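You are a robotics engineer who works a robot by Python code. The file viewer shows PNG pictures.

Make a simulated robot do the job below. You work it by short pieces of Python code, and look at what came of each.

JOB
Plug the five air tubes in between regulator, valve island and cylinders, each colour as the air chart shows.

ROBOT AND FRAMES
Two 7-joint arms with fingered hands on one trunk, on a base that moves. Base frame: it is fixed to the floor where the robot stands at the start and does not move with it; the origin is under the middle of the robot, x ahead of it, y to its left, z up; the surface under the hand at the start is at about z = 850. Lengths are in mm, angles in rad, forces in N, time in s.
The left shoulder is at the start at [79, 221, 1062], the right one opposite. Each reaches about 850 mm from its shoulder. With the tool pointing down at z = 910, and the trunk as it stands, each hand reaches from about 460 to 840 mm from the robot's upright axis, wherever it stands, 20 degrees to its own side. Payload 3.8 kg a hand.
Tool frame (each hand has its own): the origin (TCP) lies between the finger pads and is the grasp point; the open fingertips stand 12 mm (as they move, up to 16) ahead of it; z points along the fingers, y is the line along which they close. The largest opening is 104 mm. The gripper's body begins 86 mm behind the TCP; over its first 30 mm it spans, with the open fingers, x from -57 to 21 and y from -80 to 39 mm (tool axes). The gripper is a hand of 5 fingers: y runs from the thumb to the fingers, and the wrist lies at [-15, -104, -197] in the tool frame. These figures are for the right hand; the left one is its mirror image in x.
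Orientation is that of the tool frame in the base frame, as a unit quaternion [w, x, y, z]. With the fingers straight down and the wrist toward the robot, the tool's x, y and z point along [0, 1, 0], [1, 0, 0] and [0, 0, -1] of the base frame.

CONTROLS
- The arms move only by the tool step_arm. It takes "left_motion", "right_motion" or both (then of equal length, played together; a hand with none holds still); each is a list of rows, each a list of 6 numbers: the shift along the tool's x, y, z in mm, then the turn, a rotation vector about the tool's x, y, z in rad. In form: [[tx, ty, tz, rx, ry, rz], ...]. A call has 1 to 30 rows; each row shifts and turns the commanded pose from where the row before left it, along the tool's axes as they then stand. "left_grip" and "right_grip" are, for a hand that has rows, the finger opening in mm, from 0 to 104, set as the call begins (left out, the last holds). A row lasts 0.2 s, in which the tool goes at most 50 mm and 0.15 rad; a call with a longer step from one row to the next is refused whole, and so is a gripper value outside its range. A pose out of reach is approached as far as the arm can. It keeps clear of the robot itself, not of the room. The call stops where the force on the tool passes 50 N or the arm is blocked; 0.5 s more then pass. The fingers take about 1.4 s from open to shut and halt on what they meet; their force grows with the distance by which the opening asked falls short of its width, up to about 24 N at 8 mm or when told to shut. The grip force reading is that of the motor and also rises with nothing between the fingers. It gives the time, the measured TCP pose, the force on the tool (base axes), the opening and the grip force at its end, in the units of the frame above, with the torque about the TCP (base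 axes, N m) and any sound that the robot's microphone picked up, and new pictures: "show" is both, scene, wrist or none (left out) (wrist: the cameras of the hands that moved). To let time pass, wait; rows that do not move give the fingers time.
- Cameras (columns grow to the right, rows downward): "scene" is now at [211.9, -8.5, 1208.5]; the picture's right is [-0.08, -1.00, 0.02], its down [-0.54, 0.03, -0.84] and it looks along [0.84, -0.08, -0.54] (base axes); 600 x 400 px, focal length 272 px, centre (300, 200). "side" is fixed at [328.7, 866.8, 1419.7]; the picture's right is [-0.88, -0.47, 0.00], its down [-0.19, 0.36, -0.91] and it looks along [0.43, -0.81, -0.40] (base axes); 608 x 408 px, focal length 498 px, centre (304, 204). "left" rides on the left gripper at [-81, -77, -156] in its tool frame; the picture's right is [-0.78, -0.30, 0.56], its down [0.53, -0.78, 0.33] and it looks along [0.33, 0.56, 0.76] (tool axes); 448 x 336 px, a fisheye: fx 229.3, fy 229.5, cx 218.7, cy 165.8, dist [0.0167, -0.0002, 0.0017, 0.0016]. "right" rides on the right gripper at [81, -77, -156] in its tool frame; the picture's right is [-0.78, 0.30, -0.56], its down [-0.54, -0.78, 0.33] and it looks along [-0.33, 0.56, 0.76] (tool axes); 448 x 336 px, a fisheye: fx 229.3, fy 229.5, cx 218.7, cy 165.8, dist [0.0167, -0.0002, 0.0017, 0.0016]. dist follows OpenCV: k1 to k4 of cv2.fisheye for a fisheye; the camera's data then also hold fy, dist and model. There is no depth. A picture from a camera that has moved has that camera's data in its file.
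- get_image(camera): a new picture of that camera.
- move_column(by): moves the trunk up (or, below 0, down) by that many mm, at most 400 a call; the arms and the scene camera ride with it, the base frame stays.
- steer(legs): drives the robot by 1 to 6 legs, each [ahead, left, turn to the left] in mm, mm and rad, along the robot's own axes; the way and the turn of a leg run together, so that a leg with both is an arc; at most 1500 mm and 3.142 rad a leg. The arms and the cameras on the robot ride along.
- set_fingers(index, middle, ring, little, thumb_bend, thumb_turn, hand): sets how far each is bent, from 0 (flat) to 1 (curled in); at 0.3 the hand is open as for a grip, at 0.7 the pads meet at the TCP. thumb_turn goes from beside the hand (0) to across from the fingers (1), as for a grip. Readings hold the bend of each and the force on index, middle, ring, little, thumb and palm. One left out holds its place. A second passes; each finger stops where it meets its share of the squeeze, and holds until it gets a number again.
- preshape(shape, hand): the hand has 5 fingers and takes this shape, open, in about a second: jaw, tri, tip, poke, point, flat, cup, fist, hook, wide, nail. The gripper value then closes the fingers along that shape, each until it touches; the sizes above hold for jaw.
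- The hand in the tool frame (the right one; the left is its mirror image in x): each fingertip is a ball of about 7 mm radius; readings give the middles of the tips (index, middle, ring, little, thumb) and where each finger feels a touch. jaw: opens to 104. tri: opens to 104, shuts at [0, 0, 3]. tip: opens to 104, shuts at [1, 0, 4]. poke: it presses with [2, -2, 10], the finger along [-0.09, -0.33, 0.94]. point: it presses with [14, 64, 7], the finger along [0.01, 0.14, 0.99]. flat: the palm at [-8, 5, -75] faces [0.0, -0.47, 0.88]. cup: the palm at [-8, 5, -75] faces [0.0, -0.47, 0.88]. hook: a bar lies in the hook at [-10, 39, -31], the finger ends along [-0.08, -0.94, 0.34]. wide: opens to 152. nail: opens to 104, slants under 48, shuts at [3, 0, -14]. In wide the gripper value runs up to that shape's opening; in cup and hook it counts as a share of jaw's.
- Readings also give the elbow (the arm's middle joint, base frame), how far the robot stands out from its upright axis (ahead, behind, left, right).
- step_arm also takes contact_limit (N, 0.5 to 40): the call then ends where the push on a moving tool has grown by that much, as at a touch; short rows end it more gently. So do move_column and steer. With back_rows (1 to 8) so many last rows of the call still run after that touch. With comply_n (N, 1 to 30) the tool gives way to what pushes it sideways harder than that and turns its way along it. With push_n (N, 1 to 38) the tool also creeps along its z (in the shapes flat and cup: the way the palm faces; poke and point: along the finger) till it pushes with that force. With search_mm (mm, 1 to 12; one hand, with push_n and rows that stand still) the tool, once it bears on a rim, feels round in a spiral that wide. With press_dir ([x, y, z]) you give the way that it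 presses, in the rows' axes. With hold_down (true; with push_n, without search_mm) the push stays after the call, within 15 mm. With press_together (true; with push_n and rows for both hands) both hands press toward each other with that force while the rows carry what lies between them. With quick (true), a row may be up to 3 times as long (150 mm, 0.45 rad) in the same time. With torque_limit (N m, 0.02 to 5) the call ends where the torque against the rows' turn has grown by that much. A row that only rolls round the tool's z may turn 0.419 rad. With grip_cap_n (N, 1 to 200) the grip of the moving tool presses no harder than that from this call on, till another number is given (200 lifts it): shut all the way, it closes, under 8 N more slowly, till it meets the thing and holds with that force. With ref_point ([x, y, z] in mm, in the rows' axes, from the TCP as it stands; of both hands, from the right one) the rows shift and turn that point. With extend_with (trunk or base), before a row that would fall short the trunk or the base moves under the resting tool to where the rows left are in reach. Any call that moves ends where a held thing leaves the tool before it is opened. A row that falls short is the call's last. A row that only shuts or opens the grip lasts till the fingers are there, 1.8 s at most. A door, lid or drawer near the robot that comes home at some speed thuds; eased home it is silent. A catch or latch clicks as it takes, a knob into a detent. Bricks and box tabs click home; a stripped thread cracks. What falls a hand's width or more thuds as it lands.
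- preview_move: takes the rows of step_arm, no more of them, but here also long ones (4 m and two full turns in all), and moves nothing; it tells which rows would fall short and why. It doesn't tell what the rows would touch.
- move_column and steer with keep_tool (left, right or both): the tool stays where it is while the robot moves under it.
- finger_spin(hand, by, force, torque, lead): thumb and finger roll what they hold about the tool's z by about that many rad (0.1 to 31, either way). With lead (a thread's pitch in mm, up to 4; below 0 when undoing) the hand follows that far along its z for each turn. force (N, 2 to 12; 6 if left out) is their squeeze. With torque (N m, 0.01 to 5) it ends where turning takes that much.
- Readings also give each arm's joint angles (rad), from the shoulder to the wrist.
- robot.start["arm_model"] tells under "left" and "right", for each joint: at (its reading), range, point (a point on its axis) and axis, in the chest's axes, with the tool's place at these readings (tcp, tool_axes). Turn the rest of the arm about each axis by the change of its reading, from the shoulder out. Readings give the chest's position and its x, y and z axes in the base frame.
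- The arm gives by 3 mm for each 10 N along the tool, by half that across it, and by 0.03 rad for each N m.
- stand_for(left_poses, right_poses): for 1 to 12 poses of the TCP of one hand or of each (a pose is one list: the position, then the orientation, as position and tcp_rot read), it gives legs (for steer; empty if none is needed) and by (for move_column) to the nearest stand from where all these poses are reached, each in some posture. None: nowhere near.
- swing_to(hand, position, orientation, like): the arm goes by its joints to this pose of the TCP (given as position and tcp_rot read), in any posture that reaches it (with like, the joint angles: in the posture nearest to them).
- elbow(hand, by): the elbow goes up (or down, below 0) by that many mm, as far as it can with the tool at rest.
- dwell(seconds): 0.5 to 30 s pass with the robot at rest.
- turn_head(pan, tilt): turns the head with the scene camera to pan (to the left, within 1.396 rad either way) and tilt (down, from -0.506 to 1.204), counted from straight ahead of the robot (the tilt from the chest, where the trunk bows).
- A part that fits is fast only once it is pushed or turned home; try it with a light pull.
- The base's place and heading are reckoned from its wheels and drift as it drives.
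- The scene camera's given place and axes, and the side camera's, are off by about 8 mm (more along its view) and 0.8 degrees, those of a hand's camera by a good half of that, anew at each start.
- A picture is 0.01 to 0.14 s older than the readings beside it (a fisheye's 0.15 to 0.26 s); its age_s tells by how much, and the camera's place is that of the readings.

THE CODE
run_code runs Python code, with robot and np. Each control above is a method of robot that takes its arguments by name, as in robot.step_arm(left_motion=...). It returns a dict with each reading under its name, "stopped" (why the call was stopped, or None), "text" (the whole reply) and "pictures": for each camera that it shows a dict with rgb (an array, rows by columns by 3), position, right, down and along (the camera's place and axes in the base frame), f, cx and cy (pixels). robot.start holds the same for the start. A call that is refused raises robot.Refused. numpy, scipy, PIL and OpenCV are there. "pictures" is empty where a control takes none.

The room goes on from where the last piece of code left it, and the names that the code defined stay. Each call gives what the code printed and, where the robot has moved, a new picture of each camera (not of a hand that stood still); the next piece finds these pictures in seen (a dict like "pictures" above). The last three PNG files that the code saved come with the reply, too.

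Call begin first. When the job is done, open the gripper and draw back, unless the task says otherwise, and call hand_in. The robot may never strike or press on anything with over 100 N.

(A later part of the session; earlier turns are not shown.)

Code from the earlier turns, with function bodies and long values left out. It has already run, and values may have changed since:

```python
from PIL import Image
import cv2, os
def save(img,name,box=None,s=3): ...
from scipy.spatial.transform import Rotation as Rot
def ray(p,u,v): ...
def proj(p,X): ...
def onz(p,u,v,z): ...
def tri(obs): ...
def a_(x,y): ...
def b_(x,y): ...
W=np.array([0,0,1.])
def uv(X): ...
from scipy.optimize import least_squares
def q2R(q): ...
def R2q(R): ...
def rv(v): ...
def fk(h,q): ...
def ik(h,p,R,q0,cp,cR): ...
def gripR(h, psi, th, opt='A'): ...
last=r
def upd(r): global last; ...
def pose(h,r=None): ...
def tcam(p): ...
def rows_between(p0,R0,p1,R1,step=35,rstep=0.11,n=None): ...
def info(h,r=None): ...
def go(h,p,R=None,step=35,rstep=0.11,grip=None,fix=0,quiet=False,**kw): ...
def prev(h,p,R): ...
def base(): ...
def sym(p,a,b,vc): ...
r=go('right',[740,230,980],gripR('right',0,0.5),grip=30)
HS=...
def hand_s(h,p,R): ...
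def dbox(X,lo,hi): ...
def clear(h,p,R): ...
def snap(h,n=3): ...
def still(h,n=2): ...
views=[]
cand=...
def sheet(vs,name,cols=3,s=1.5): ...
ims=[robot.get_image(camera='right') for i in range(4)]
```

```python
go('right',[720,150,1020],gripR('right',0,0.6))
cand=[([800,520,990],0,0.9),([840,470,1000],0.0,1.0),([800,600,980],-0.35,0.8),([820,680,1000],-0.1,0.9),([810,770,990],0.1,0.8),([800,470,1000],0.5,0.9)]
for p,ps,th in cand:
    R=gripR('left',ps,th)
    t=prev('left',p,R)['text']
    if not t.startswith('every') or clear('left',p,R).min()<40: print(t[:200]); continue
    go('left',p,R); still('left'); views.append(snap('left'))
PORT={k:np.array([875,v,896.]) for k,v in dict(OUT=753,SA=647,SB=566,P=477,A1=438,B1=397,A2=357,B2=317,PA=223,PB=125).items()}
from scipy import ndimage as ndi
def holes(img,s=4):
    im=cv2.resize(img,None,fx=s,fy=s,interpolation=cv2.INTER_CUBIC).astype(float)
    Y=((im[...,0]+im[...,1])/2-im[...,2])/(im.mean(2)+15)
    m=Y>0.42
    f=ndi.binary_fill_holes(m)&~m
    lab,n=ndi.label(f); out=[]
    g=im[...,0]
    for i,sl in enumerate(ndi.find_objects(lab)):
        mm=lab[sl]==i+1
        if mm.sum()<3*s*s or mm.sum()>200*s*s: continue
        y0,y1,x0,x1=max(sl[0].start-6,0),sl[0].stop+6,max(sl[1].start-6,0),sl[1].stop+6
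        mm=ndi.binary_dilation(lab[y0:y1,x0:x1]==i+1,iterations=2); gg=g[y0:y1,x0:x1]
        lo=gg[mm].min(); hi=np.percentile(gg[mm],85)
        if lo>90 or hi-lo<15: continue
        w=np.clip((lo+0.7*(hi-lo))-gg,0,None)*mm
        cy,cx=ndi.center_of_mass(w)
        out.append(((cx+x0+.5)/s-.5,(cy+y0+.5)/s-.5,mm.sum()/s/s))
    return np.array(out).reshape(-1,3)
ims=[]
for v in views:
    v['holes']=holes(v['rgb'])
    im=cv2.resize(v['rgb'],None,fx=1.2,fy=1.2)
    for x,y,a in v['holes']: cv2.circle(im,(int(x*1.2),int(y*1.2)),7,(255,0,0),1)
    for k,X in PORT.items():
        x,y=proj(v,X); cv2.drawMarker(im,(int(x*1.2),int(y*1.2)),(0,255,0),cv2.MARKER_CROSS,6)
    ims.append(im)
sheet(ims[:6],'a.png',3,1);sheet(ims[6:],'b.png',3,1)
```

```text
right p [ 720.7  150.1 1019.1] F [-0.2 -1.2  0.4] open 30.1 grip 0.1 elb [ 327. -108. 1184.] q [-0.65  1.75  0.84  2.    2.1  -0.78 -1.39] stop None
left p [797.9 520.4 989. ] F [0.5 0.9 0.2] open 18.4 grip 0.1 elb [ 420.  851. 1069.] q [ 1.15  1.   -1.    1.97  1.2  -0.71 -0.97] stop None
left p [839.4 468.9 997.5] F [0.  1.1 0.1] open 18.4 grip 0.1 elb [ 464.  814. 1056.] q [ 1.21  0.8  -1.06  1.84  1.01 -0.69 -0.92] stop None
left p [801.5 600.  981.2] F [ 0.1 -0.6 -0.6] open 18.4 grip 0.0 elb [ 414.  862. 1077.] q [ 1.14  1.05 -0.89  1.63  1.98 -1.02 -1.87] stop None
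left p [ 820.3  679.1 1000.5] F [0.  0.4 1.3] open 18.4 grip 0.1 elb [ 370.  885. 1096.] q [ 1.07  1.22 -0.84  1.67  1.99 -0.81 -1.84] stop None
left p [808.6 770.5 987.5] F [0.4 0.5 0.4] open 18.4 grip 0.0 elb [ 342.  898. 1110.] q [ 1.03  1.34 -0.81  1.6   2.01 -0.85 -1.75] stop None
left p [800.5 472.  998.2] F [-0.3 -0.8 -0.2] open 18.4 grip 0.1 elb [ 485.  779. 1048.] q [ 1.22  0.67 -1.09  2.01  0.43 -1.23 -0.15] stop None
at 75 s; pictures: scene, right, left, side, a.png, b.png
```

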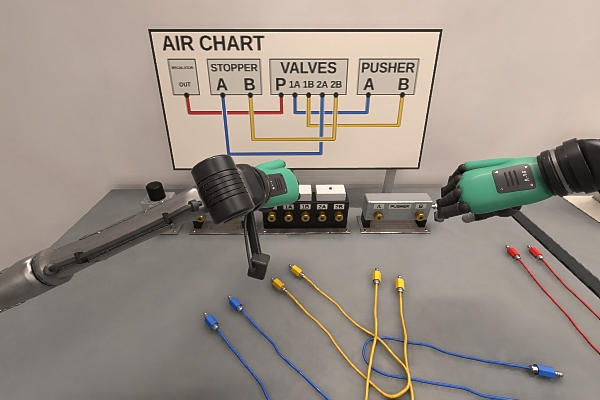

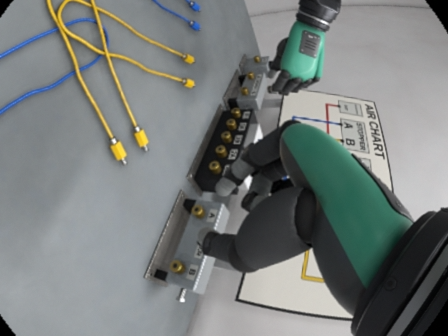

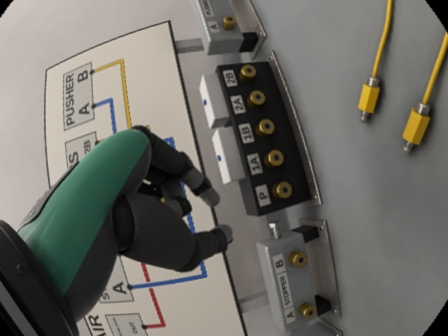

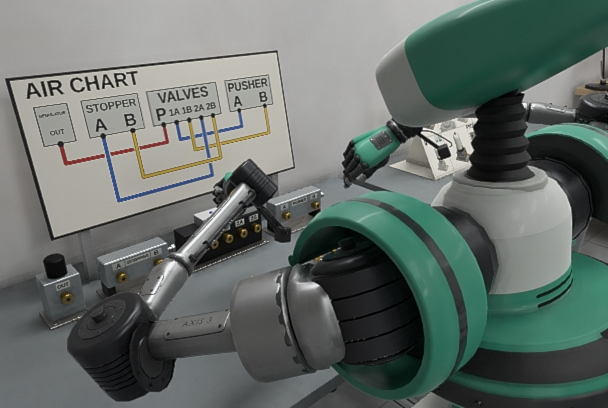

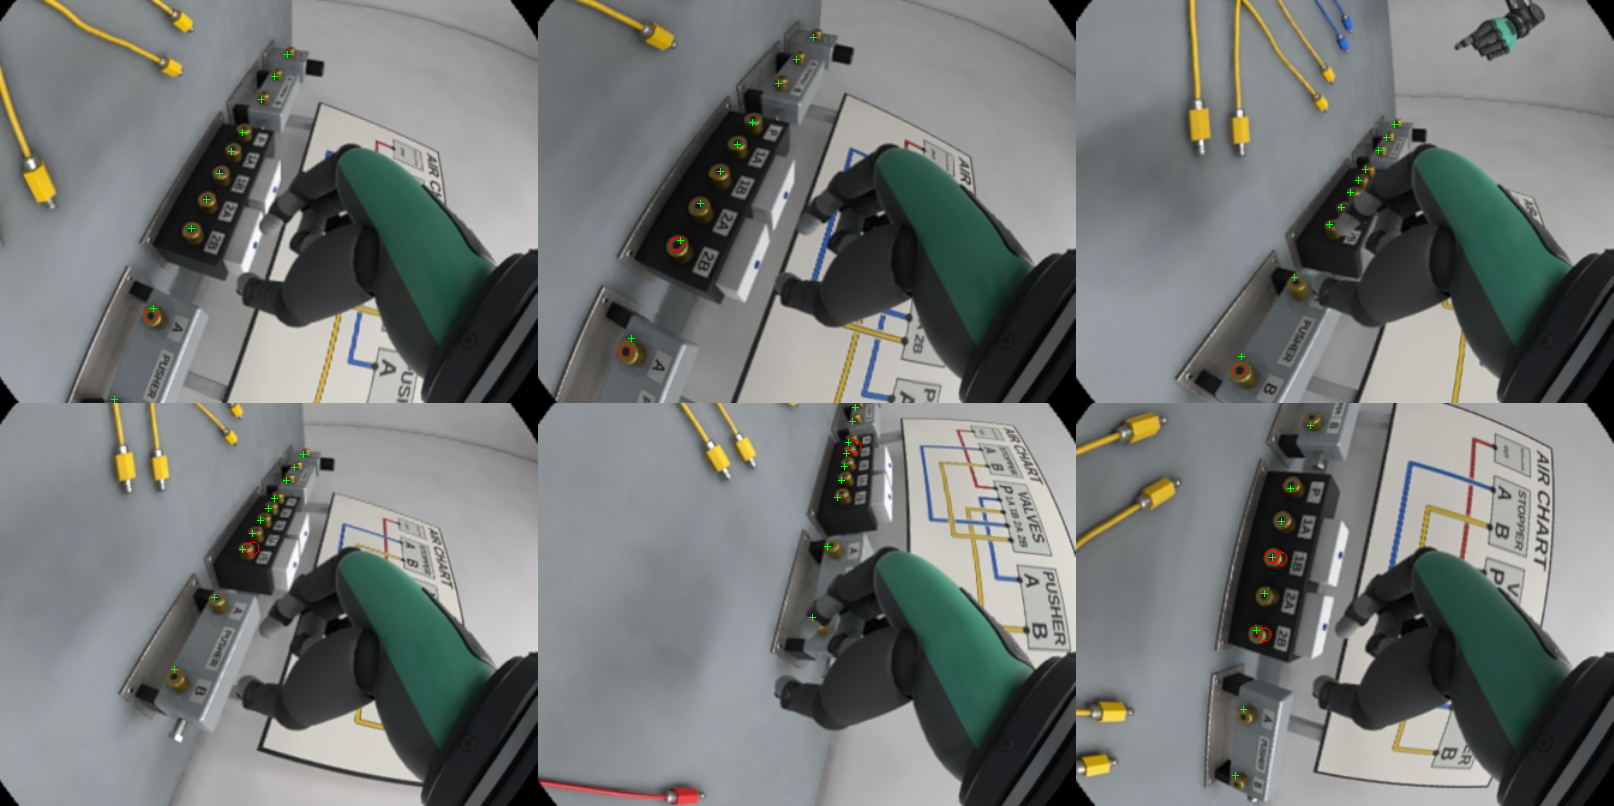

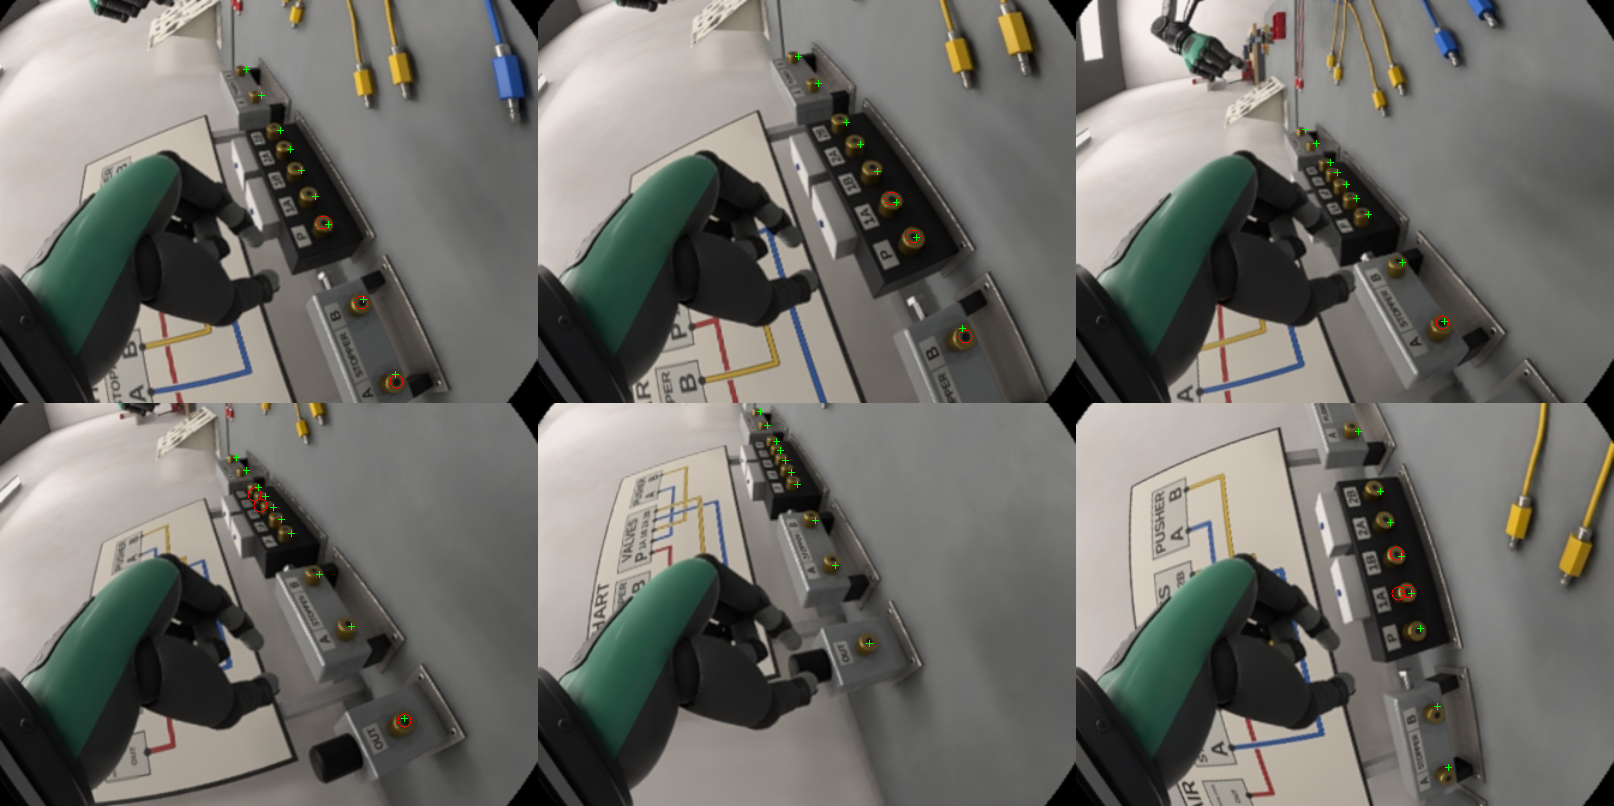

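```python
def projN(p,X):
    X=np.asarray(X,float)-np.array(p['position'])
    a,b,c=X@p['right'],X@p['down'],X@p['along']
    if p.get('model')=='fisheye':
        r=np.maximum(np.hypot(a,b),1e-9); th=np.arctan2(r,c); k=p['dist']
        td=th*(1+k[0]*th**2+k[1]*th**4+k[2]*th**6+k[3]*th**8)
        return np.stack([p['cx']+p['f']*td*a/r,p['cy']+p['fy']*td*b/r],-1)
    return np.stack([p['cx']+p['f']*a/c,p['cy']+p['f']*b/c],-1)
def warp(p,C,e1,e2,h1,h2,res):
    a=np.arange(-h1,h1+1e-6,res);b=np.arange(-h2,h2+1e-6,res)
    X=np.array(C,float)+a[None,:,None]*np.array(e1,float)+b[:,None,None]*np.array(e2,float)
    m=projN(p,X).astype(np.float32)
    return cv2.remap(p['rgb'],m[...,0],m[...,1],cv2.INTER_CUBIC)
def findport(p,C,srch=11,res=0.2):
    h=srch+7
    im=warp(p,C,[0,-1,0],[0,0,-1],h,h,res).astype(np.float32)
    g=0.5*im[...,0]+0.5*im[...,1]
    a=np.arange(-6,6+1e-6,res); rr=np.hypot(*np.meshgrid(a,a))
    mmpx=np.linalg.norm(C-p['position'])/p['f']
    t=ndi.gaussian_filter((rr>2.9).astype(np.float32),0.7*mmpx/res); msk=(rr<=6).astype(np.float32)
    s=cv2.matchTemplate(g,t,cv2.TM_CCOEFF_NORMED,mask=msk); s=np.nan_to_num(s,nan=-1,posinf=-1,neginf=-1)
    Yl=cv2.filter2D((im[...,0]+im[...,1])/2-im[...,2],-1,msk/msk.sum()); k=len(a)//2
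    s=np.where(Yl[k:-k,k:-k]>18,s,-1)
    iy,ix=np.unravel_index(s.argmax(),s.shape)
    X=C+np.array([0,-1,0])*((ix+k)*res-h)+np.array([0,0,-1])*((iy+k)*res-h)
    return X,s.max(),im.astype(np.uint8),(ix+k,iy+k)
def detect(views,cam=lambda v:v,srch=11):
    obs=[];tiles=[]
    for i,v in enumerate(views):
        c=cam(v)
        for k,X in PORT.items():
            d=X-c['position'];L=np.linalg.norm(d);px=proj(c,X)
            if L>360 or d[0]/L<0.5 or not(8<px[0]<440 and 8<px[1]<328): continue
            Y,s,im,q=findport(c,X,srch)
            im=im.copy();cv2.drawMarker(im,(int(q[0]),int(q[1])),(0,255,0) if s>0.75 else (255,0,0),cv2.MARKER_CROSS,10)
            im=cv2.resize(im,(120,120));cv2.putText(im,f'{i}{k} {s:.2f}',(2,12),0,0.4,(255,255,255));tiles.append(im)
            if s>0.75: obs.append((i,k,proj(c,Y)))
    return obs,tiles
obs,tiles=detect(views); sheet(tiles,'a.png',11,1); print(len(obs),len(tiles))
CAL={'left':np.zeros(6),'right':np.zeros(6)}
NOM={}
for h in CAL:
    vs=[v for v in views if v['h']==h]
    NOM[h]=(np.mean([v['tR'].T@(v['position']-v['tp']) for v in vs],0),Rot.from_matrix([v['tR'].T@np.array([v['right'],v['down'],v['along']]).T for v in vs]).mean().as_matrix())
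def camc(v,c=None,src='cam'):
    if c is None: c=CAL[v['h']]
    if src=='cam': p=v['position'];R=np.array([v['right'],v['down'],v['along']]).T
    else: p=v['tp']+v['tR']@NOM[v['h']][0];R=v['tR']@NOM[v['h']][1]
    q=dict(v);q['position']=p+R@c[:3];R=R@rv(c[3:]/1000);q['right'],q['down'],q['along']=R.T
    return q
keys=list(PORT)
def BA(views,obs,src):
    def f(x):
        cs=[camc(v,x[:6] if v['h']=='left' else x[6:12],src) for v in views]
        Pp=x[12:].reshape(-1,3)
        return np.r_[np.concatenate([proj(cs[i],Pp[keys.index(k)])-px for i,k,px in obs]),x[:12]/np.tile([5,5,5,8,8,8],2)*0.3]
    s=least_squares(f,np.r_[np.zeros(12),np.concatenate([PORT[k] for k in keys])],loss='soft_l1',f_scale=0.5)
    e=s.fun[:-12].reshape(-1,2); print(src,'rms',np.sqrt((e**2).mean()),'med',np.median(np.abs(e)));print(s.x[:12]);print(s.x[12:].reshape(-1,3))
    return s.x,e
x,e=BA(views,obs,'cam'); x2,e2=BA(views,obs,'tcp')
```

```text
44 50
cam rms 0.3945747725110697 med 0.25791798715111725
[  4.71  -0.01   9.76  -0.77   3.04  -1.76   1.24  -5.41  10.6  -14.19  -2.96  -5.87]
[[799.56 774.   936.98]
 [867.32 646.31 899.67]
 [866.84 566.82 900.55]
 [869.03 476.32 899.71]
 [869.3  436.41 899.86]
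 [869.81 396.48 899.94]
 [870.72 356.6  900.1 ]
 [870.93 316.96 900.16]
 [871.31 221.28 901.04]
 [862.94 118.76 908.2 ]]
tcp rms 0.29988902703986825 med 0.17994003940258807
[10.21 -2.09 12.46  1.23 -5.95  1.86 -4.64 -1.92 12.28 -6.38 -0.31  3.62]
[[1020.87  696.44  803.67]
 [ 866.63  644.39  896.3 ]
 [ 867.99  564.16  896.06]
 [ 868.53  474.2   896.3 ]
 [ 868.71  434.41  896.33]
 [ 869.33  394.64  896.42]
 [ 869.76  354.82  896.61]
 [ 870.9   314.93  896.05]
 [ 873.08  220.48  895.02]
 [ 866.5   118.07  899.27]]
at 75 s; pictures: a.png
```

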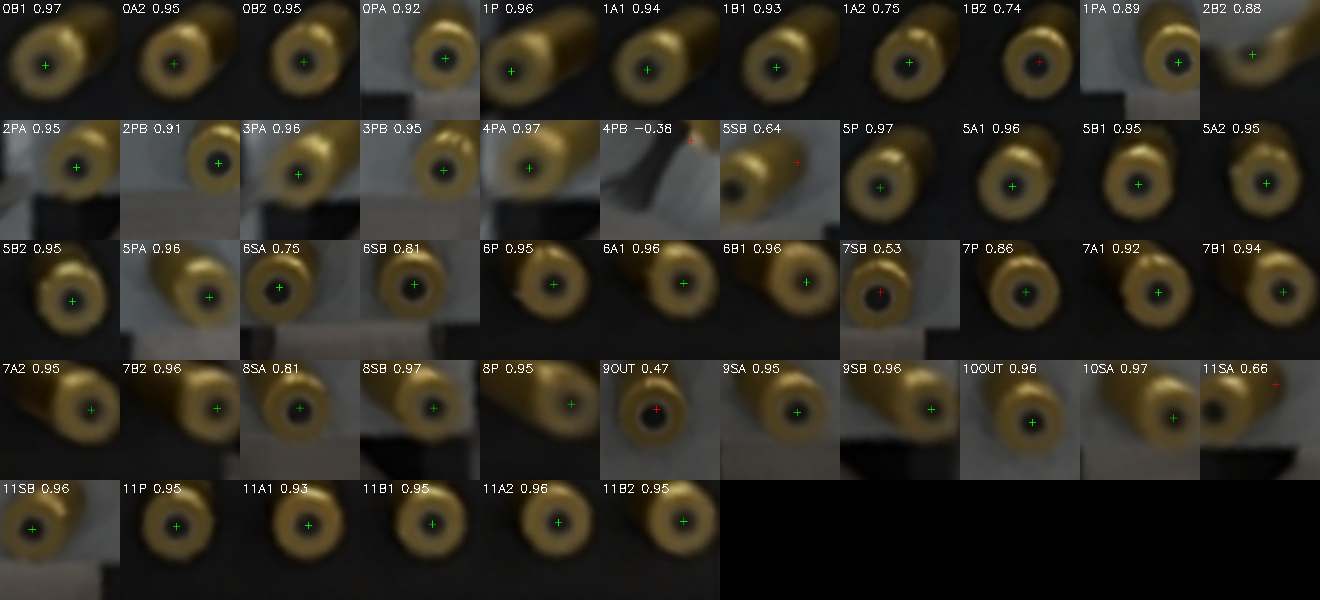

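```python
def findport(p,C,srch=11,res=0.2):
    h=srch+7
    im=warp(p,C,[0,-1,0],[0,0,-1],h,h,res).astype(np.float32)
    g=np.log(0.4*im[...,0]+0.5*im[...,1]+0.1*im[...,2]+12).astype(np.float32)
    a=np.arange(-4.6,4.6+1e-6,res); rr=np.hypot(*np.meshgrid(a,a))
    mmpx=np.linalg.norm(C-p['position'])/p['f']
    t=ndi.gaussian_filter((rr>3.0).astype(np.float32),0.6*mmpx/res); msk=(rr<=4.6).astype(np.float32)
    t=(t-(t*msk).sum()/msk.sum())*msk; t/=np.sqrt((t**2).sum())
    num=cv2.filter2D(g,-1,t); m1=cv2.filter2D(g,-1,msk); m2=cv2.filter2D(g*g,-1,msk)
    s=num/np.sqrt(np.maximum(m2-m1**2/msk.sum(),0)+msk.sum()*0.003)
    b=np.arange(-7,7+1e-6,res); r2=np.hypot(*np.meshgrid(b,b)); ring=((r2>4.5)&(r2<7)).astype(np.float32)
    Yl=cv2.filter2D((((im[...,0]+im[...,1])/2-im[...,2])>16).astype(np.float32),-1,ring/ring.sum())
    k=int(5/res); s=np.where(Yl>0.7,s,-1); s[:k]=s[-k:]=-1; s[:,:k]=s[:,-k:]=-1
    iy,ix=np.unravel_index(s.argmax(),s.shape)
    X=C+np.array([0,-1,0])*(ix*res-h)+np.array([0,0,-1])*(iy*res-h)
    return X,s.max(),im.astype(np.uint8),(ix,iy)
def Rx(a): return rv([a,0,0])
go('left',[740,700,1030],gripR('left',0,0.7))
cand=[([800,350,1000],-0.5,0.9,0.7),([790,330,970],-0.3,0.9,-0.5),([780,380,1000],-1.0,0.6,0.0),([800,230,990],-0.6,0.9,0.3),([800,170,990],-0.5,1.0,-0.3),([810,420,1010],0.3,0.9,0.0)]
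for h,sg in [('right',1),('left',-1)]:
  for p,ps,th,ro in cand:
    p=np.array(p,float)
    if sg<0: p[1]=860-p[1]
    R=Rx(ro*sg)@gripR(h,ps*sg,th)
    t=prev(h,p,R)['text']
    if not t.startswith('every') or clear(h,p,R).min()<40: print(t[:200],clear(h,p,R)); continue
    r=go(h,p,R)
    if r['stopped']: raise SystemExit
    still(h); views.append(snap(h))
  if sg>0: go('right',[720,120,1030],gripR('right',0,0.6))
for k,vv in zip(keys,[751,645,564,474,434,395,355,315,220,120]): PORT[k]=np.array([869,vv,897.])
CAL['left']=(x[:6]+x2[:6])/2;CAL['right']=(x[6:12]+x2[6:12])/2
obs,tiles=detect(views,camc,8); sheet(tiles,'a.png',12,1); print(len(obs),len(tiles))
x,e=BA(views,obs,'cam'); x2,e2=BA(views,obs,'tcp')
```

```text
left p [ 740.3  699.9 1032. ] F [-0.7  0.2  0.2] open 18.4 grip 0.0 elb [ 318.  910. 1136.] q [ 1.08  1.46 -0.78  1.91  2.01 -0.93 -1.51] stop None
right p [ 800.5  349.8 1000.5] F [ 0.4  0.1 -0.2] open 30.1 grip 0.1 elb [ 469.  -27. 1195.] q [-1.18  2.29  1.09  2.05 -0.04 -0.6   1.39] stop None
right hand would fall short: row 9 (row 9: joint 1, 2 at its end (1 is at the shoulder); short by 2.0 mm and 0.052 rad; another posture of the arm reaches the last pose; with extend_with the robot loo [ 99.  80.  87. 346. 170.]
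right hand would fall short: row 5, 6 (row 5: joint 1, 2 at its end (1 is at the shoulder); short by 7.0 mm and 0.122 rad; another posture of the arm reaches the last pose; with extend_with the robot  [139.  96.  94. 318. 177.]
right p [801.1 230.4 991. ] F [-0.3  0.4  0.4] open 30.1 grip 0.1 elb [ 428.  -38. 1265.] q [-0.72  2.26  0.65  2.09  0.34 -0.55  0.98] stop None
right p [796.8 167.5 988.6] F [-0.5 -0.2  0. ] open 30.1 grip 0.1 elb [ 426.  -21. 1280.] q [-0.65  2.33  0.53  2.14  0.39 -0.76  0.39] stop None
right p [ 810.2  420.9 1008.8] F [ 0.3  0.2 -0.4] open 30.1 grip 0.0 elb [ 505.   27. 1216.] q [-1.12  2.51  1.16  1.7   2.01 -0.29 -1.36] stop None
right p [ 720.7  118.2 1032.1] F [-0.1  0.4  0.8] open 30.1 grip 0.1 elb [ 317. -114. 1178.] q [-0.73  1.7   0.97  1.94  2.13 -0.88 -1.46] stop None
left p [ 799.9  510.2 1002.3] F [ 0.4 -0.1 -0.8] open 18.4 grip 0.1 elb [ 399.  851. 1028.] q [ 0.88  0.97 -0.82  2.09  0.5  -0.59  0.26] stop None
left p [790.  528.9 966.5] F [ 0.3 -0.5  0.5] open 18.4 grip 0.0 elb [ 474.  807. 1069.] q [ 1.31  0.79 -1.25  2.05  0.55 -1.29 -0.59] stop None
left p [777.7 479.7 998.4] F [-0.9  0.3  0.5] open 18.4 grip 0.0 elb [ 513.  730. 1047.] q [ 1.26  0.48 -1.03  1.9   0.45 -1.67  0.26] stop None
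left p [802.1 630.3 989.9] F [0.4 0.9 0. ] open 18.4 grip 0.0 elb [ 369.  884. 1074.] q [ 0.96  1.19 -0.83  2.08  0.73 -0.74 -0.1 ] stop None
left p [800.6 691.5 991.3] F [-0.1  0.3 -0.4] open 18.4 grip 0.0 elb [ 363.  885. 1089.] q [ 1.03  1.24 -0.94  2.13  0.54 -0.91 -0.54] stop None
left p [ 809.4  439.6 1009.8] F [-0.2  0.8  0.9] open 18.4 grip 0.0 elb [ 474.  804. 1064.] q [ 1.25  0.77 -1.01  1.76  1.51 -0.82 -1.38] stop None
110 113
cam rms 0.49499916784198 med 0.3420850444089325
[ 5.12 -2.36 10.12 -1.84 -0.88  4.79  1.03 -0.97  8.08 -8.6  -7.16  3.06]
[[864.26 750.5  899.83]
 [865.98 645.11 899.82]
 [866.91 564.84 899.95]
 [868.7  474.58 899.49]
 [869.47 434.4  899.26]
 [870.3  394.18 899.06]
 [871.05 353.93 898.89]
 [872.04 313.51 898.53]
 [870.67 217.56 899.94]
 [871.94 117.77 900.82]]
tcp rms 0.4561744205405143 med 0.2685545552829609
[ 5.1  -0.56 11.52  5.06 -0.29  3.66  0.12  1.17  9.72 -1.55 -3.85 -1.52]
[[866.   749.29 899.71]
 [867.36 644.27 899.58]
 [868.06 564.25 899.67]
 [869.12 474.28 899.65]
 [869.64 434.19 899.69]
 [870.26 394.07 899.66]
 [870.98 353.92 899.62]
 [871.85 313.67 899.53]
 [872.96 218.3  900.26]
 [874.09 118.21 900.71]]
at 106 s; pictures: scene, right, left, side, a.png
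```

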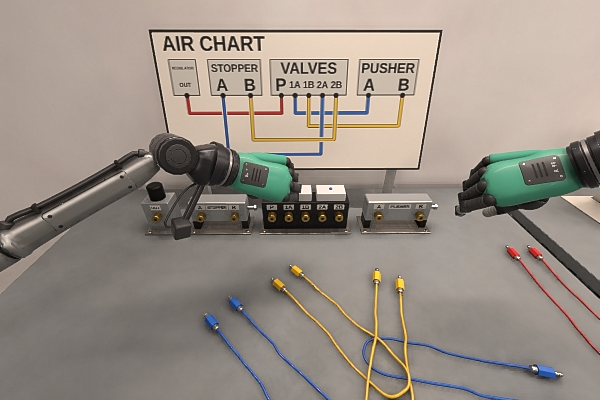

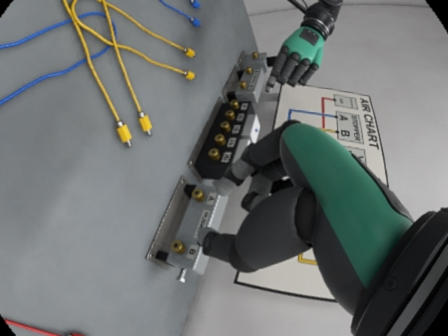

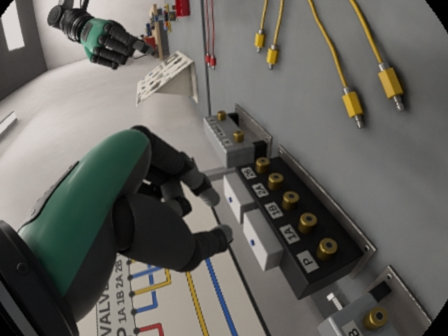

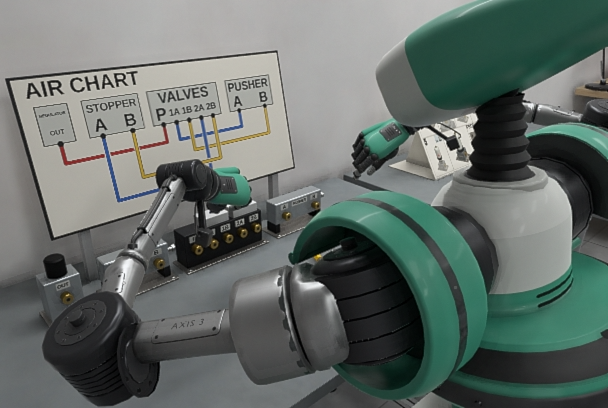

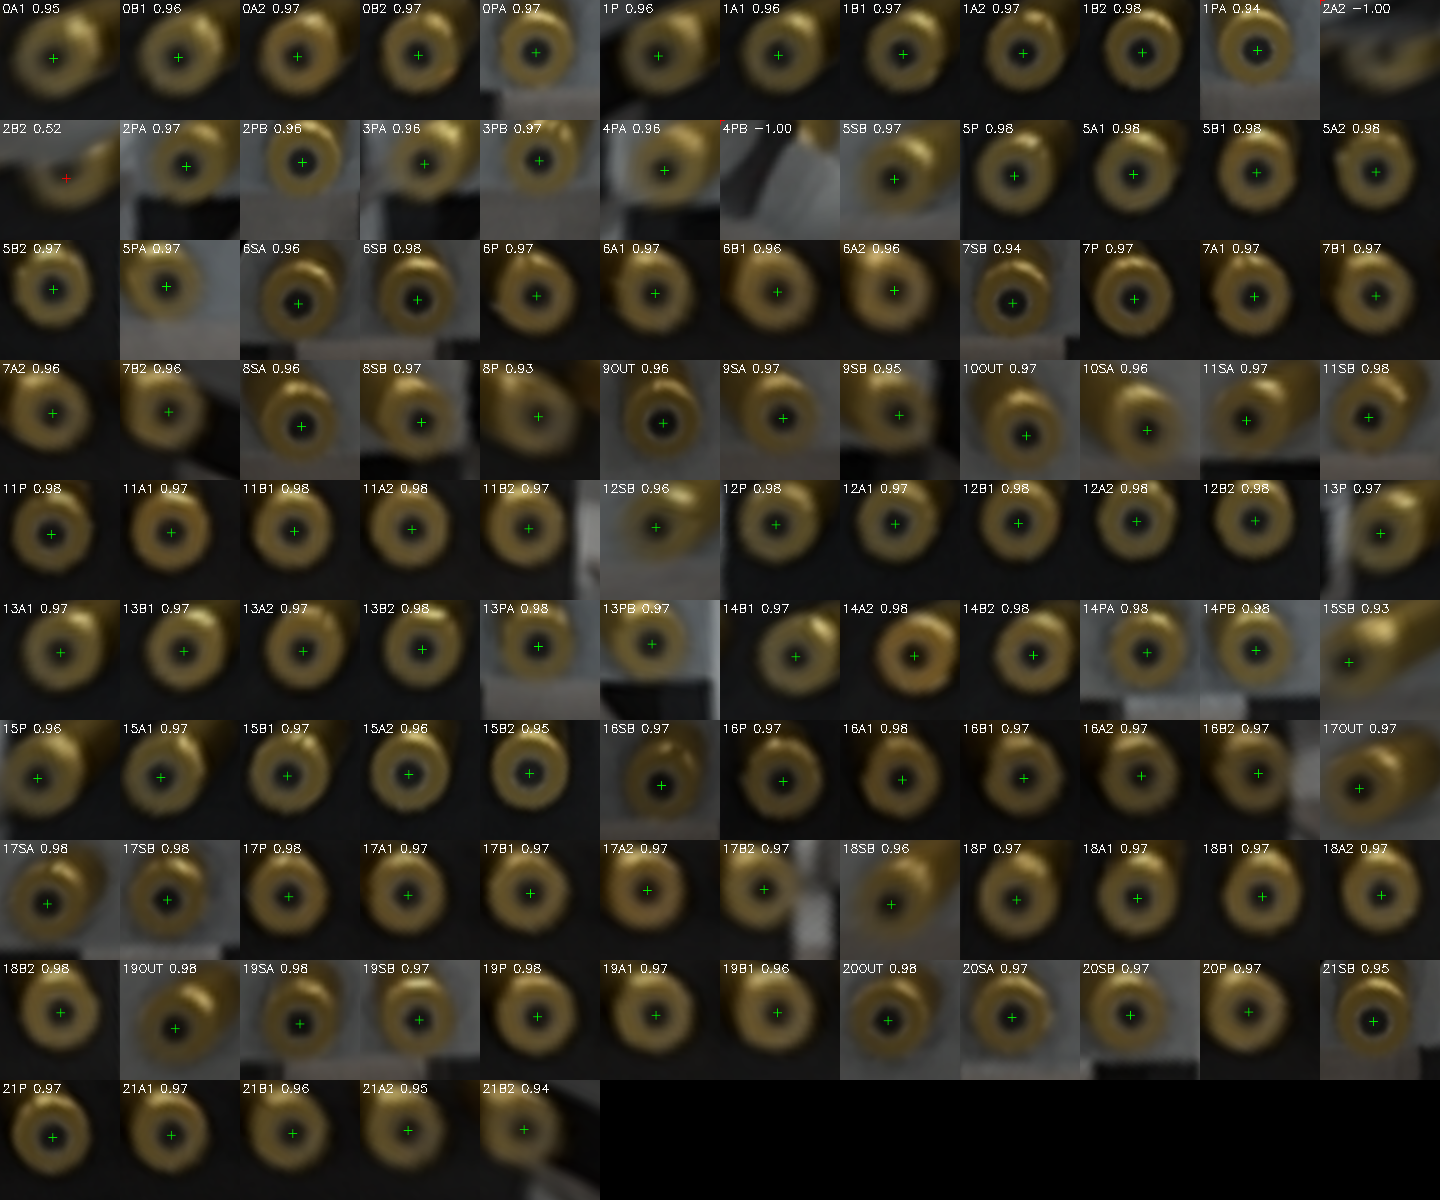

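```python
def camc(v,c=None,src='avg',d=None):
    if c is None: c=CAL[v['h']]
    p1=v['position'];R1=np.array([v['right'],v['down'],v['along']]).T
    R1=Rot.from_matrix(R1).as_matrix()
    p2=v['tp']+v['tR']@NOM[v['h']][0];R2=v['tR']@NOM[v['h']][1]
    w={'cam':0,'tcp':1,'avg':0.5}[src]
    p=p1+(p2-p1)*w;R=R1@rv(w*Rot.from_matrix(R1.T@R2).as_rotvec())
    if d is not None: p=p+d[:3];R=rv(d[3:]/1000)@R
    q=dict(v);q['position']=p+R@c[:3];R=R@rv(c[3:]/1000);q['right'],q['down'],q['along']=R.T
    return q
for h in CAL:
    vs=[v for v in views if v['h']==h]
    A=np.array([v['tR'].T@(v['position']-v['tp']) for v in vs]);B=Rot.from_matrix([v['tR'].T@np.array([v['right'],v['down'],v['along']]).T for v in vs])
    NOM[h]=(A.mean(0),B.mean().as_matrix()); print(h,A.mean(0),A.std(0),(B.mean().inv()*B).as_rotvec().std(0)*1000)
def portsfrom(y):
    u0,sl,z0=y[:3]; vv=np.r_[y[3:6],y[6]+np.array([80,40,0,-40,-80]),y[7:9]]
    return np.array([u0+sl*(vv-394),vv,z0+0*vv]).T
byv={i:[(keys.index(k),px) for j,k,px in obs if j==i] for i in range(len(views))}
def f(x):
    Pp=portsfrom(x[12:21]);D=x[21:].reshape(-1,6);out=[]
    for i,v in enumerate(views):
        if not byv[i]: continue
        c=camc(v,x[:6] if v['h']=='left' else x[6:12],'avg',D[i])
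        out.append(((projN(c,Pp[[a for a,b in byv[i]]])-np.array([b for a,b in byv[i]]))/0.15).ravel())
    return np.r_[np.concatenate(out),x[:12]/np.tile([4,4,8,7,7,7],2),(D/np.array([.45,.45,.45,1.3,1.3,1.3])).ravel()]
s=least_squares(f,np.r_[(x[:12]+x2[:12])/2,870,-0.013,900,749,644,564,394,218,118,np.zeros(6*len(views))],loss='soft_l1',f_scale=2)
print(s.x[:21],s.x[13]*1000); print('px rms',np.sqrt((s.fun[:2*len(obs)]**2).mean())*.15); print(s.x[21:].reshape(-1,6).std(0))
print('sd',np.sqrt(np.diag(np.linalg.inv(s.jac.T@s.jac)))[:21])
CAL['left']=s.x[:6];CAL['right']=s.x[6:12]
for k,X in zip(keys,portsfrom(s.x[12:21])): PORT[k]=X
PSI=-s.x[13]; print(PORT,PSI)
def topview(v,C,z,hw=40,hh=40,res=0.15):
    return warp(camc(v) if v['h'] in CAL else v,[C[0],C[1],z],[0,-1,0],[-1,0,0],hw,hh,res)
sheet([topview(views[i],(735,230),858,55,55,0.2) for i in [2,3,5,13]],'a.png',2,1)
```

```text
left [ -81.51  -77.47 -155.83] [0.88 0.79 0.68] [1.82 1.06 0.95]
right [  80.96  -77.26 -155.64] [0.75 0.87 0.91] [0.78 1.84 1.  ]
[  4.11  -1.57  11.07   0.5    0.34   2.72   0.12  -0.04  10.17  -3.85  -2.28   1.03 870.04  -0.01 900.31 749.73 644.58 564.4  394.38 219.34 119.54] -14.584335129026092
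px rms 0.059150650717267314
[0.4  0.32 0.22 0.54 0.5  0.84]
sd [0.56 0.5  0.45 1.38 1.27 0.8  0.66 0.55 0.47 1.6  1.64 0.91 0.36 0.   0.51 0.39 0.34 0.32 0.32 0.36 0.42]
{'OUT': array([864.85, 749.73, 900.31]), 'SA': array([866.39, 644.58, 900.31]), 'SB': array([867.56, 564.4 , 900.31]), 'P': array([868.87, 474.38, 900.31]), 'A1': array([869.45, 434.38, 900.31]), 'B1': array([870.03, 394.38, 900.31]), 'A2': array([870.62, 354.38, 900.31]), 'B2': array([871.2 , 314.38, 900.31]), 'PA': array([872.59, 219.34, 900.31]), 'PB': array([874.04, 119.54, 900.31])} 0.014584335129026092
at 106 s; pictures: a.png
```

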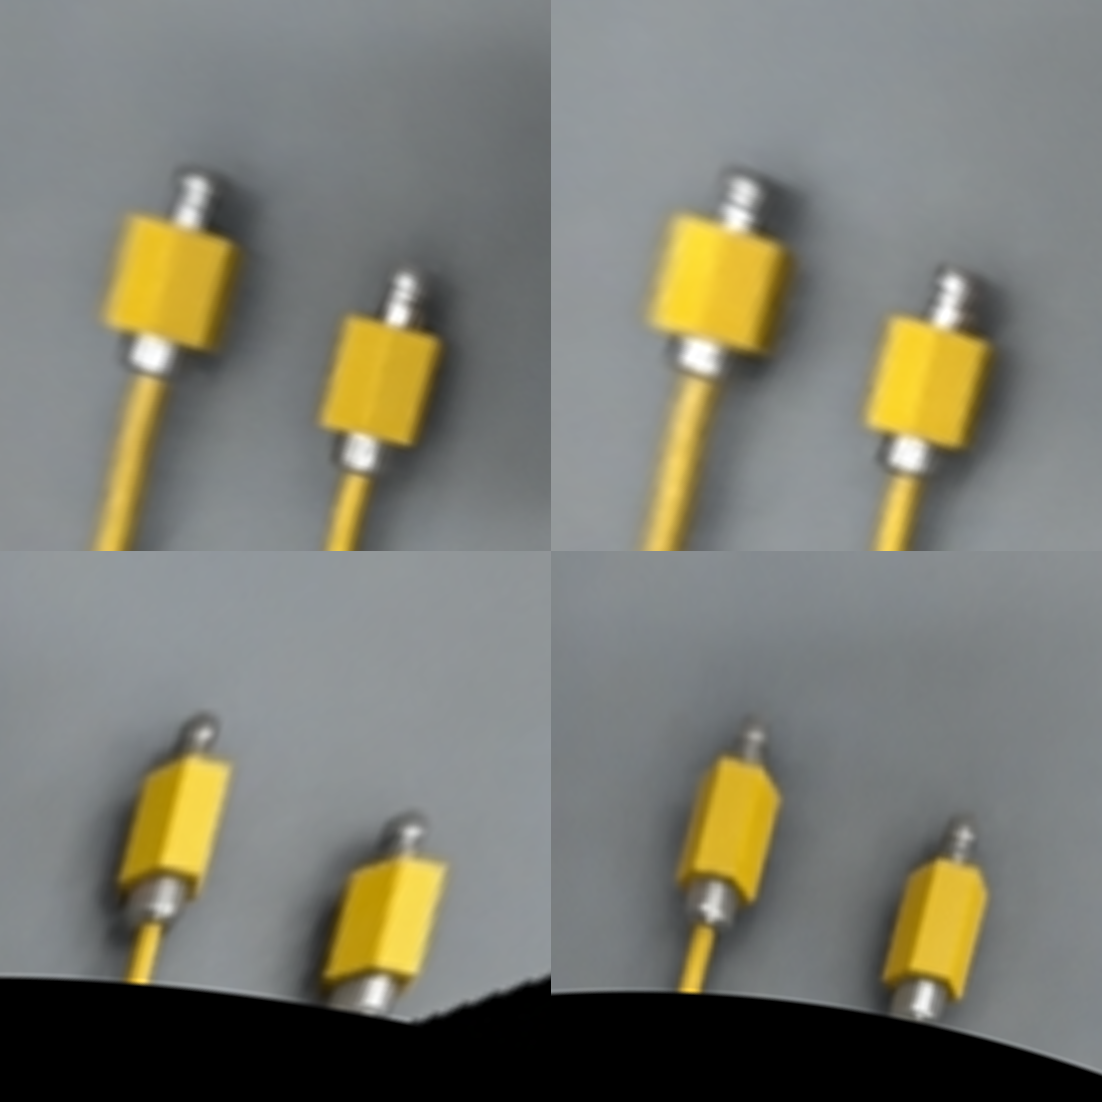

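```python
from scipy.special import erf
from scipy.spatial import ConvexHull
DIM=dict(L=22.,R=9.,Ln=13.,Rn=3.2,Lf=9.,Rf=5.5)
def axes(psi,pit,roll):
    a=np.array([np.cos(psi)*np.cos(pit),np.sin(psi)*np.cos(pit),np.sin(pit)]);l=np.array([-np.sin(psi),np.cos(psi),0]);u=np.cross(a,l)
    return a,l*np.cos(roll)+u*np.sin(roll),-l*np.sin(roll)+u*np.cos(roll)
def prism(C,ax,s0,s1,R,n):
    a,l,u=ax;t=np.arange(n)*2*np.pi/n
    ring=R*(np.cos(t)[:,None]*l+np.sin(t)[:,None]*u)
    return np.vstack([C+s0*a+ring,C+s1*a+ring])
def sdist(P,G):
    eq=ConvexHull(P).equations
    return -(G@eq[:,:2].T+eq[:,2]).max(-1)
def colscore(im,col):
    im=im.astype(float);R,G,B=im[...,0],im[...,1],im[...,2];m=im.max(-1)+20
    if col=='y': s=((R+G)/2-B)/m; return np.clip((s-0.06)/0.55,0,1)
    if col=='b': s=(B-R)/m; return np.clip((s-0.09)/0.42,0,1)
    s=(R-(G+B)/2)/m; return np.clip((s-0.06)/0.55,0,1)
def plugcov(c,x,G,D,sig=1.3):
    C=x[:3];ax=axes(*x[3:6]);h=D['L']/2
    cov=lambda P:0.5+0.5*erf(sdist(projN(c,P),G)/sig)
    b=cov(prism(C,ax,-h,h,D['R'],6))
    s=(c['position']-C)@ax[0]
    if s<-h: b=b*(1-cov(prism(C,ax,-h-D['Lf'],-h,D['Rf'],10)))
    if s>h: b=b*(1-cov(prism(C,ax,h,h+D['Ln'],D['Rn'],10)))
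    return b
def roi(c,x,col,mask=None,rad=24):
    px=proj(c,x[:3]);r=int(rad*c['f']/np.linalg.norm(x[:3]-c['position']))+2
    H,Wd=c['rgb'].shape[:2]
    xs=np.arange(max(int(px[0])-r,0),min(int(px[0])+r+1,Wd));ys=np.arange(max(int(px[1])-r,0),min(int(px[1])+r+1,H))
    G=np.stack(np.meshgrid(xs,ys),-1).reshape(-1,2)
    ax=axes(*x[3:6]);h=DIM['L']/2
    keep=sdist(projN(c,prism(x[:3],ax,-h-5,h+5,DIM['R']+6,10)),G)>0
    keep&=sdist(projN(c,prism(x[:3],ax,-h-DIM['Lf']-25,-h-DIM['Lf']+1,5,10)),G)<0
    if mask is not None: keep&=~mask[G[:,1],G[:,0]]
    G=G[keep]
    return G.astype(float),colscore(c['rgb'][G[:,1],G[:,0]],col)
def fitplug(cs,x0,col,sd=(30,30,0.3,1,0.02,0.05),masks=None,dims=False,it=3):
    x0=np.array(x0,float);x=x0.copy();D=dict(DIM)
    for k in range(it):
        Rs=[roi(c,x,col,None if masks is None else masks[i]) for i,c in enumerate(cs)]
        def f(y):
            if dims: D['L'],D['R']=y[6:8]
            return np.r_[np.concatenate([plugcov(c,y,G,D,1.3 if k else 2.5)-o for c,(G,o) in zip(cs,Rs)]),(y[:6]-x0)/np.array(sd)*0.5]
        s=least_squares(f,np.r_[x,D['L'],D['R']] if dims else x,x_scale=[1,1,1,.05,.05,.1]+([1,1] if dims else []),loss='soft_l1',f_scale=0.25,max_nfev=40)
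        x=s.x[:6]
    return s.x,np.sqrt((s.fun**2).mean())
def overlay(c,x=None,C=None,rad=34,size=450,marks=(),upright=True):
    # virtual pinhole view centred on C, upright
    C=np.array(x[:3] if C is None else C,float);d=C-c['position'];L=np.linalg.norm(d);d/=L
    e1=np.cross(d,W) if abs(d[2])<0.8 else np.cross(d,[1,0,0]);e1/=np.linalg.norm(e1);e2=np.cross(d,e1)
    res=2*rad/(size-1);im=warp(c,C,e1,e2,rad,rad,res)[:size,:size].copy()
    im=np.clip(255*(im/255.)**0.75,0,255).astype(np.uint8)
    def pp(X):
        X=np.atleast_2d(X)-c['position'];X=X*(L/(X@d))[:,None];return np.stack([(X@e1+rad)/res,(X@e2+rad)/res],-1)
    if x is not None:
        ax=axes(*x[3:6]);h=DIM['L']/2
        for s0,s1,R,n in [(-h,h,DIM['R'],6),(h,h+DIM['Ln'],DIM['Rn'],10),(-h-DIM['Lf'],-h,DIM['Rf'],10)]:
            P=pp(prism(x[:3],ax,s0,s1,R,n));P=P[ConvexHull(P).vertices]
            cv2.polylines(im,[(P*16).astype(np.int32)],True,(0,255,0),1,cv2.LINE_AA,4)
    for X in marks:
        q=pp(X)[0];cv2.drawMarker(im,(int(round(q[0])),int(round(q[1]))),(255,0,255),cv2.MARKER_CROSS,9)
    return im
def vis(X,vs,Lmax=330):
    out=[]
    for v in vs:
        c=camc(v);px=proj(c,X);L=np.linalg.norm(X-c['position'])
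        free=(px[0]<190 or px[1]<105) if v['h']=='right' else (px[0]>245 or px[1]<105)
        if L<Lmax and 20<px[0]<428 and 20<px[1]<316 and free: out.append(c)
    return out
PL={'y3':[733,251,858,-0.25,0,0],'y4':[714,209,858,-0.25,0,0],'y2':[748,413,858,0.8,0,0],'y1':[713,448,858,0.8,0,0]}
ims=[]
for k,x0 in PL.items():
    cs=vis(np.array(x0[:3]),views)
    x,e=fitplug(cs,x0,'y',sd=(30,30,30,1,1,1),dims=True);print(k,len(cs),x,e)
    PL[k]=x[:6]; ims+=[overlay(c,x,size=300) for c in cs[:4]]
sheet(ims,'a.png',4,1)
```

```text
y3 6 [732.52 250.16 857.59  -0.24   0.01   0.03  22.31   8.11] 0.08701583225769953
y4 5 [712.96 207.89 858.24  -0.24   0.01  -0.03  22.28   8.09] 0.09183632661234688
y2 13 [747.3  412.88 856.81   0.77   0.02   0.06  22.6    8.13] 0.11431003732395441
y1 8 [711.39 449.21 857.54   0.78   0.01  -0.15  22.05   8.49] 0.11055222092112685
at 106 s; pictures: a.png
```

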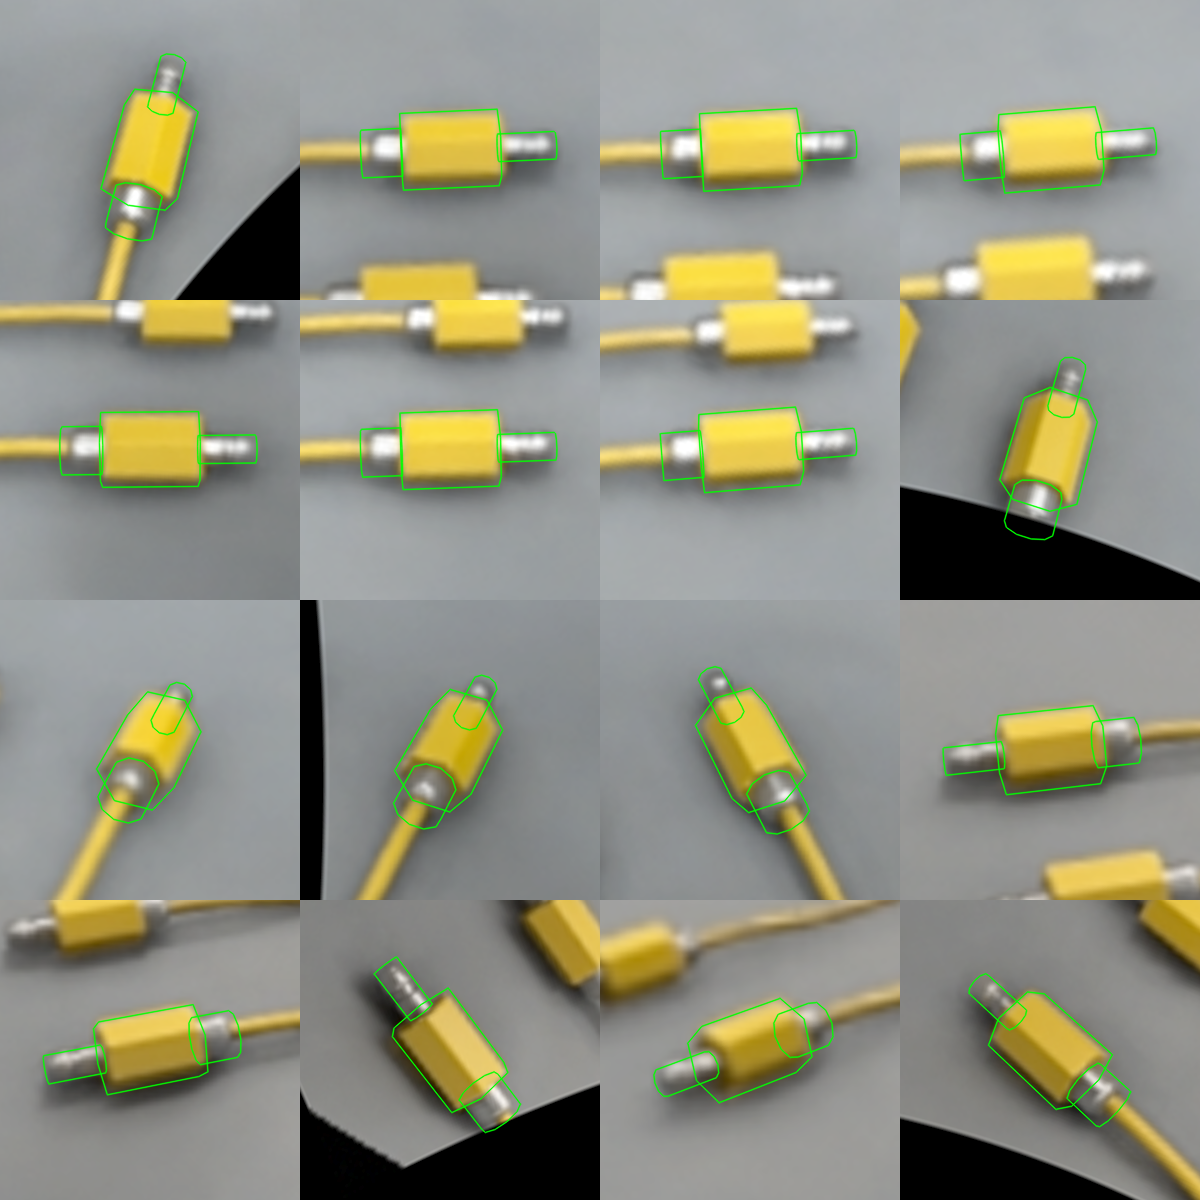

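```python
DIM.update(L=22.2,R=8.1,Ln=13,Rn=3.2,Lf=7.5,Rf=5.3)
TIPC=np.array([0.3,0,3.3])
TH=0.5
def tcp_for(C,R): return np.array(C,float)-R@TIPC
go('left',[790,400,985],gripR('left',-0.35,0.75))
x=PL['y4'];R=gripR('right',x[3],TH)
go('right',tcp_for([x[0],x[1],930],R),R)
go('right',tcp_for([x[0],x[1],882],R),R,fix=2)
still('right');vr=snap('right');vl=snap('left')
print(last['right_fingertips'])
def tips(h):
    p,R=pose(h);t=np.array(last[h+'_fingertips']);return t[[0,4]]@R.T+p
sheet([overlay(camc(v),x,C=x[:3]+[0,0,10],rad=45,size=600,marks=tips('right')) for v in (vr,vl)],'a.png',2,1)
```

```text
left p [790.9 398.9 983.3] F [-0.1  0.4  0.3] open 18.4 grip 0.0 elb [ 491.  776. 1060.] q [ 1.28  0.65 -1.06  1.7   1.53 -0.92 -1.33] stop None
right p [710.3 208.9 928.8] F [-0.5 -0.5 -0.5] open 30.1 grip 0.1 elb [ 374.  -91. 1202.] q [-0.85  1.94  0.8   2.13  1.51 -0.5  -0.58] stop None
right p [714.  208.9 884.3] F [ 1.2 -0.5  0.1] open 30.1 grip 0.0 elb [ 393.  -76. 1208.] q [-0.87  2.02  0.67  2.09  1.4  -0.35 -0.49] stop None
[[0.2, 21.9, 4.0], [-8.8, -4.2, -47.2], [-24.6, -6.7, -54.8], [-36.3, -8.7, -61.1], [0.4, -23.3, 2.7]]
at 112 s; pictures: scene, right, left, side, a.png
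```

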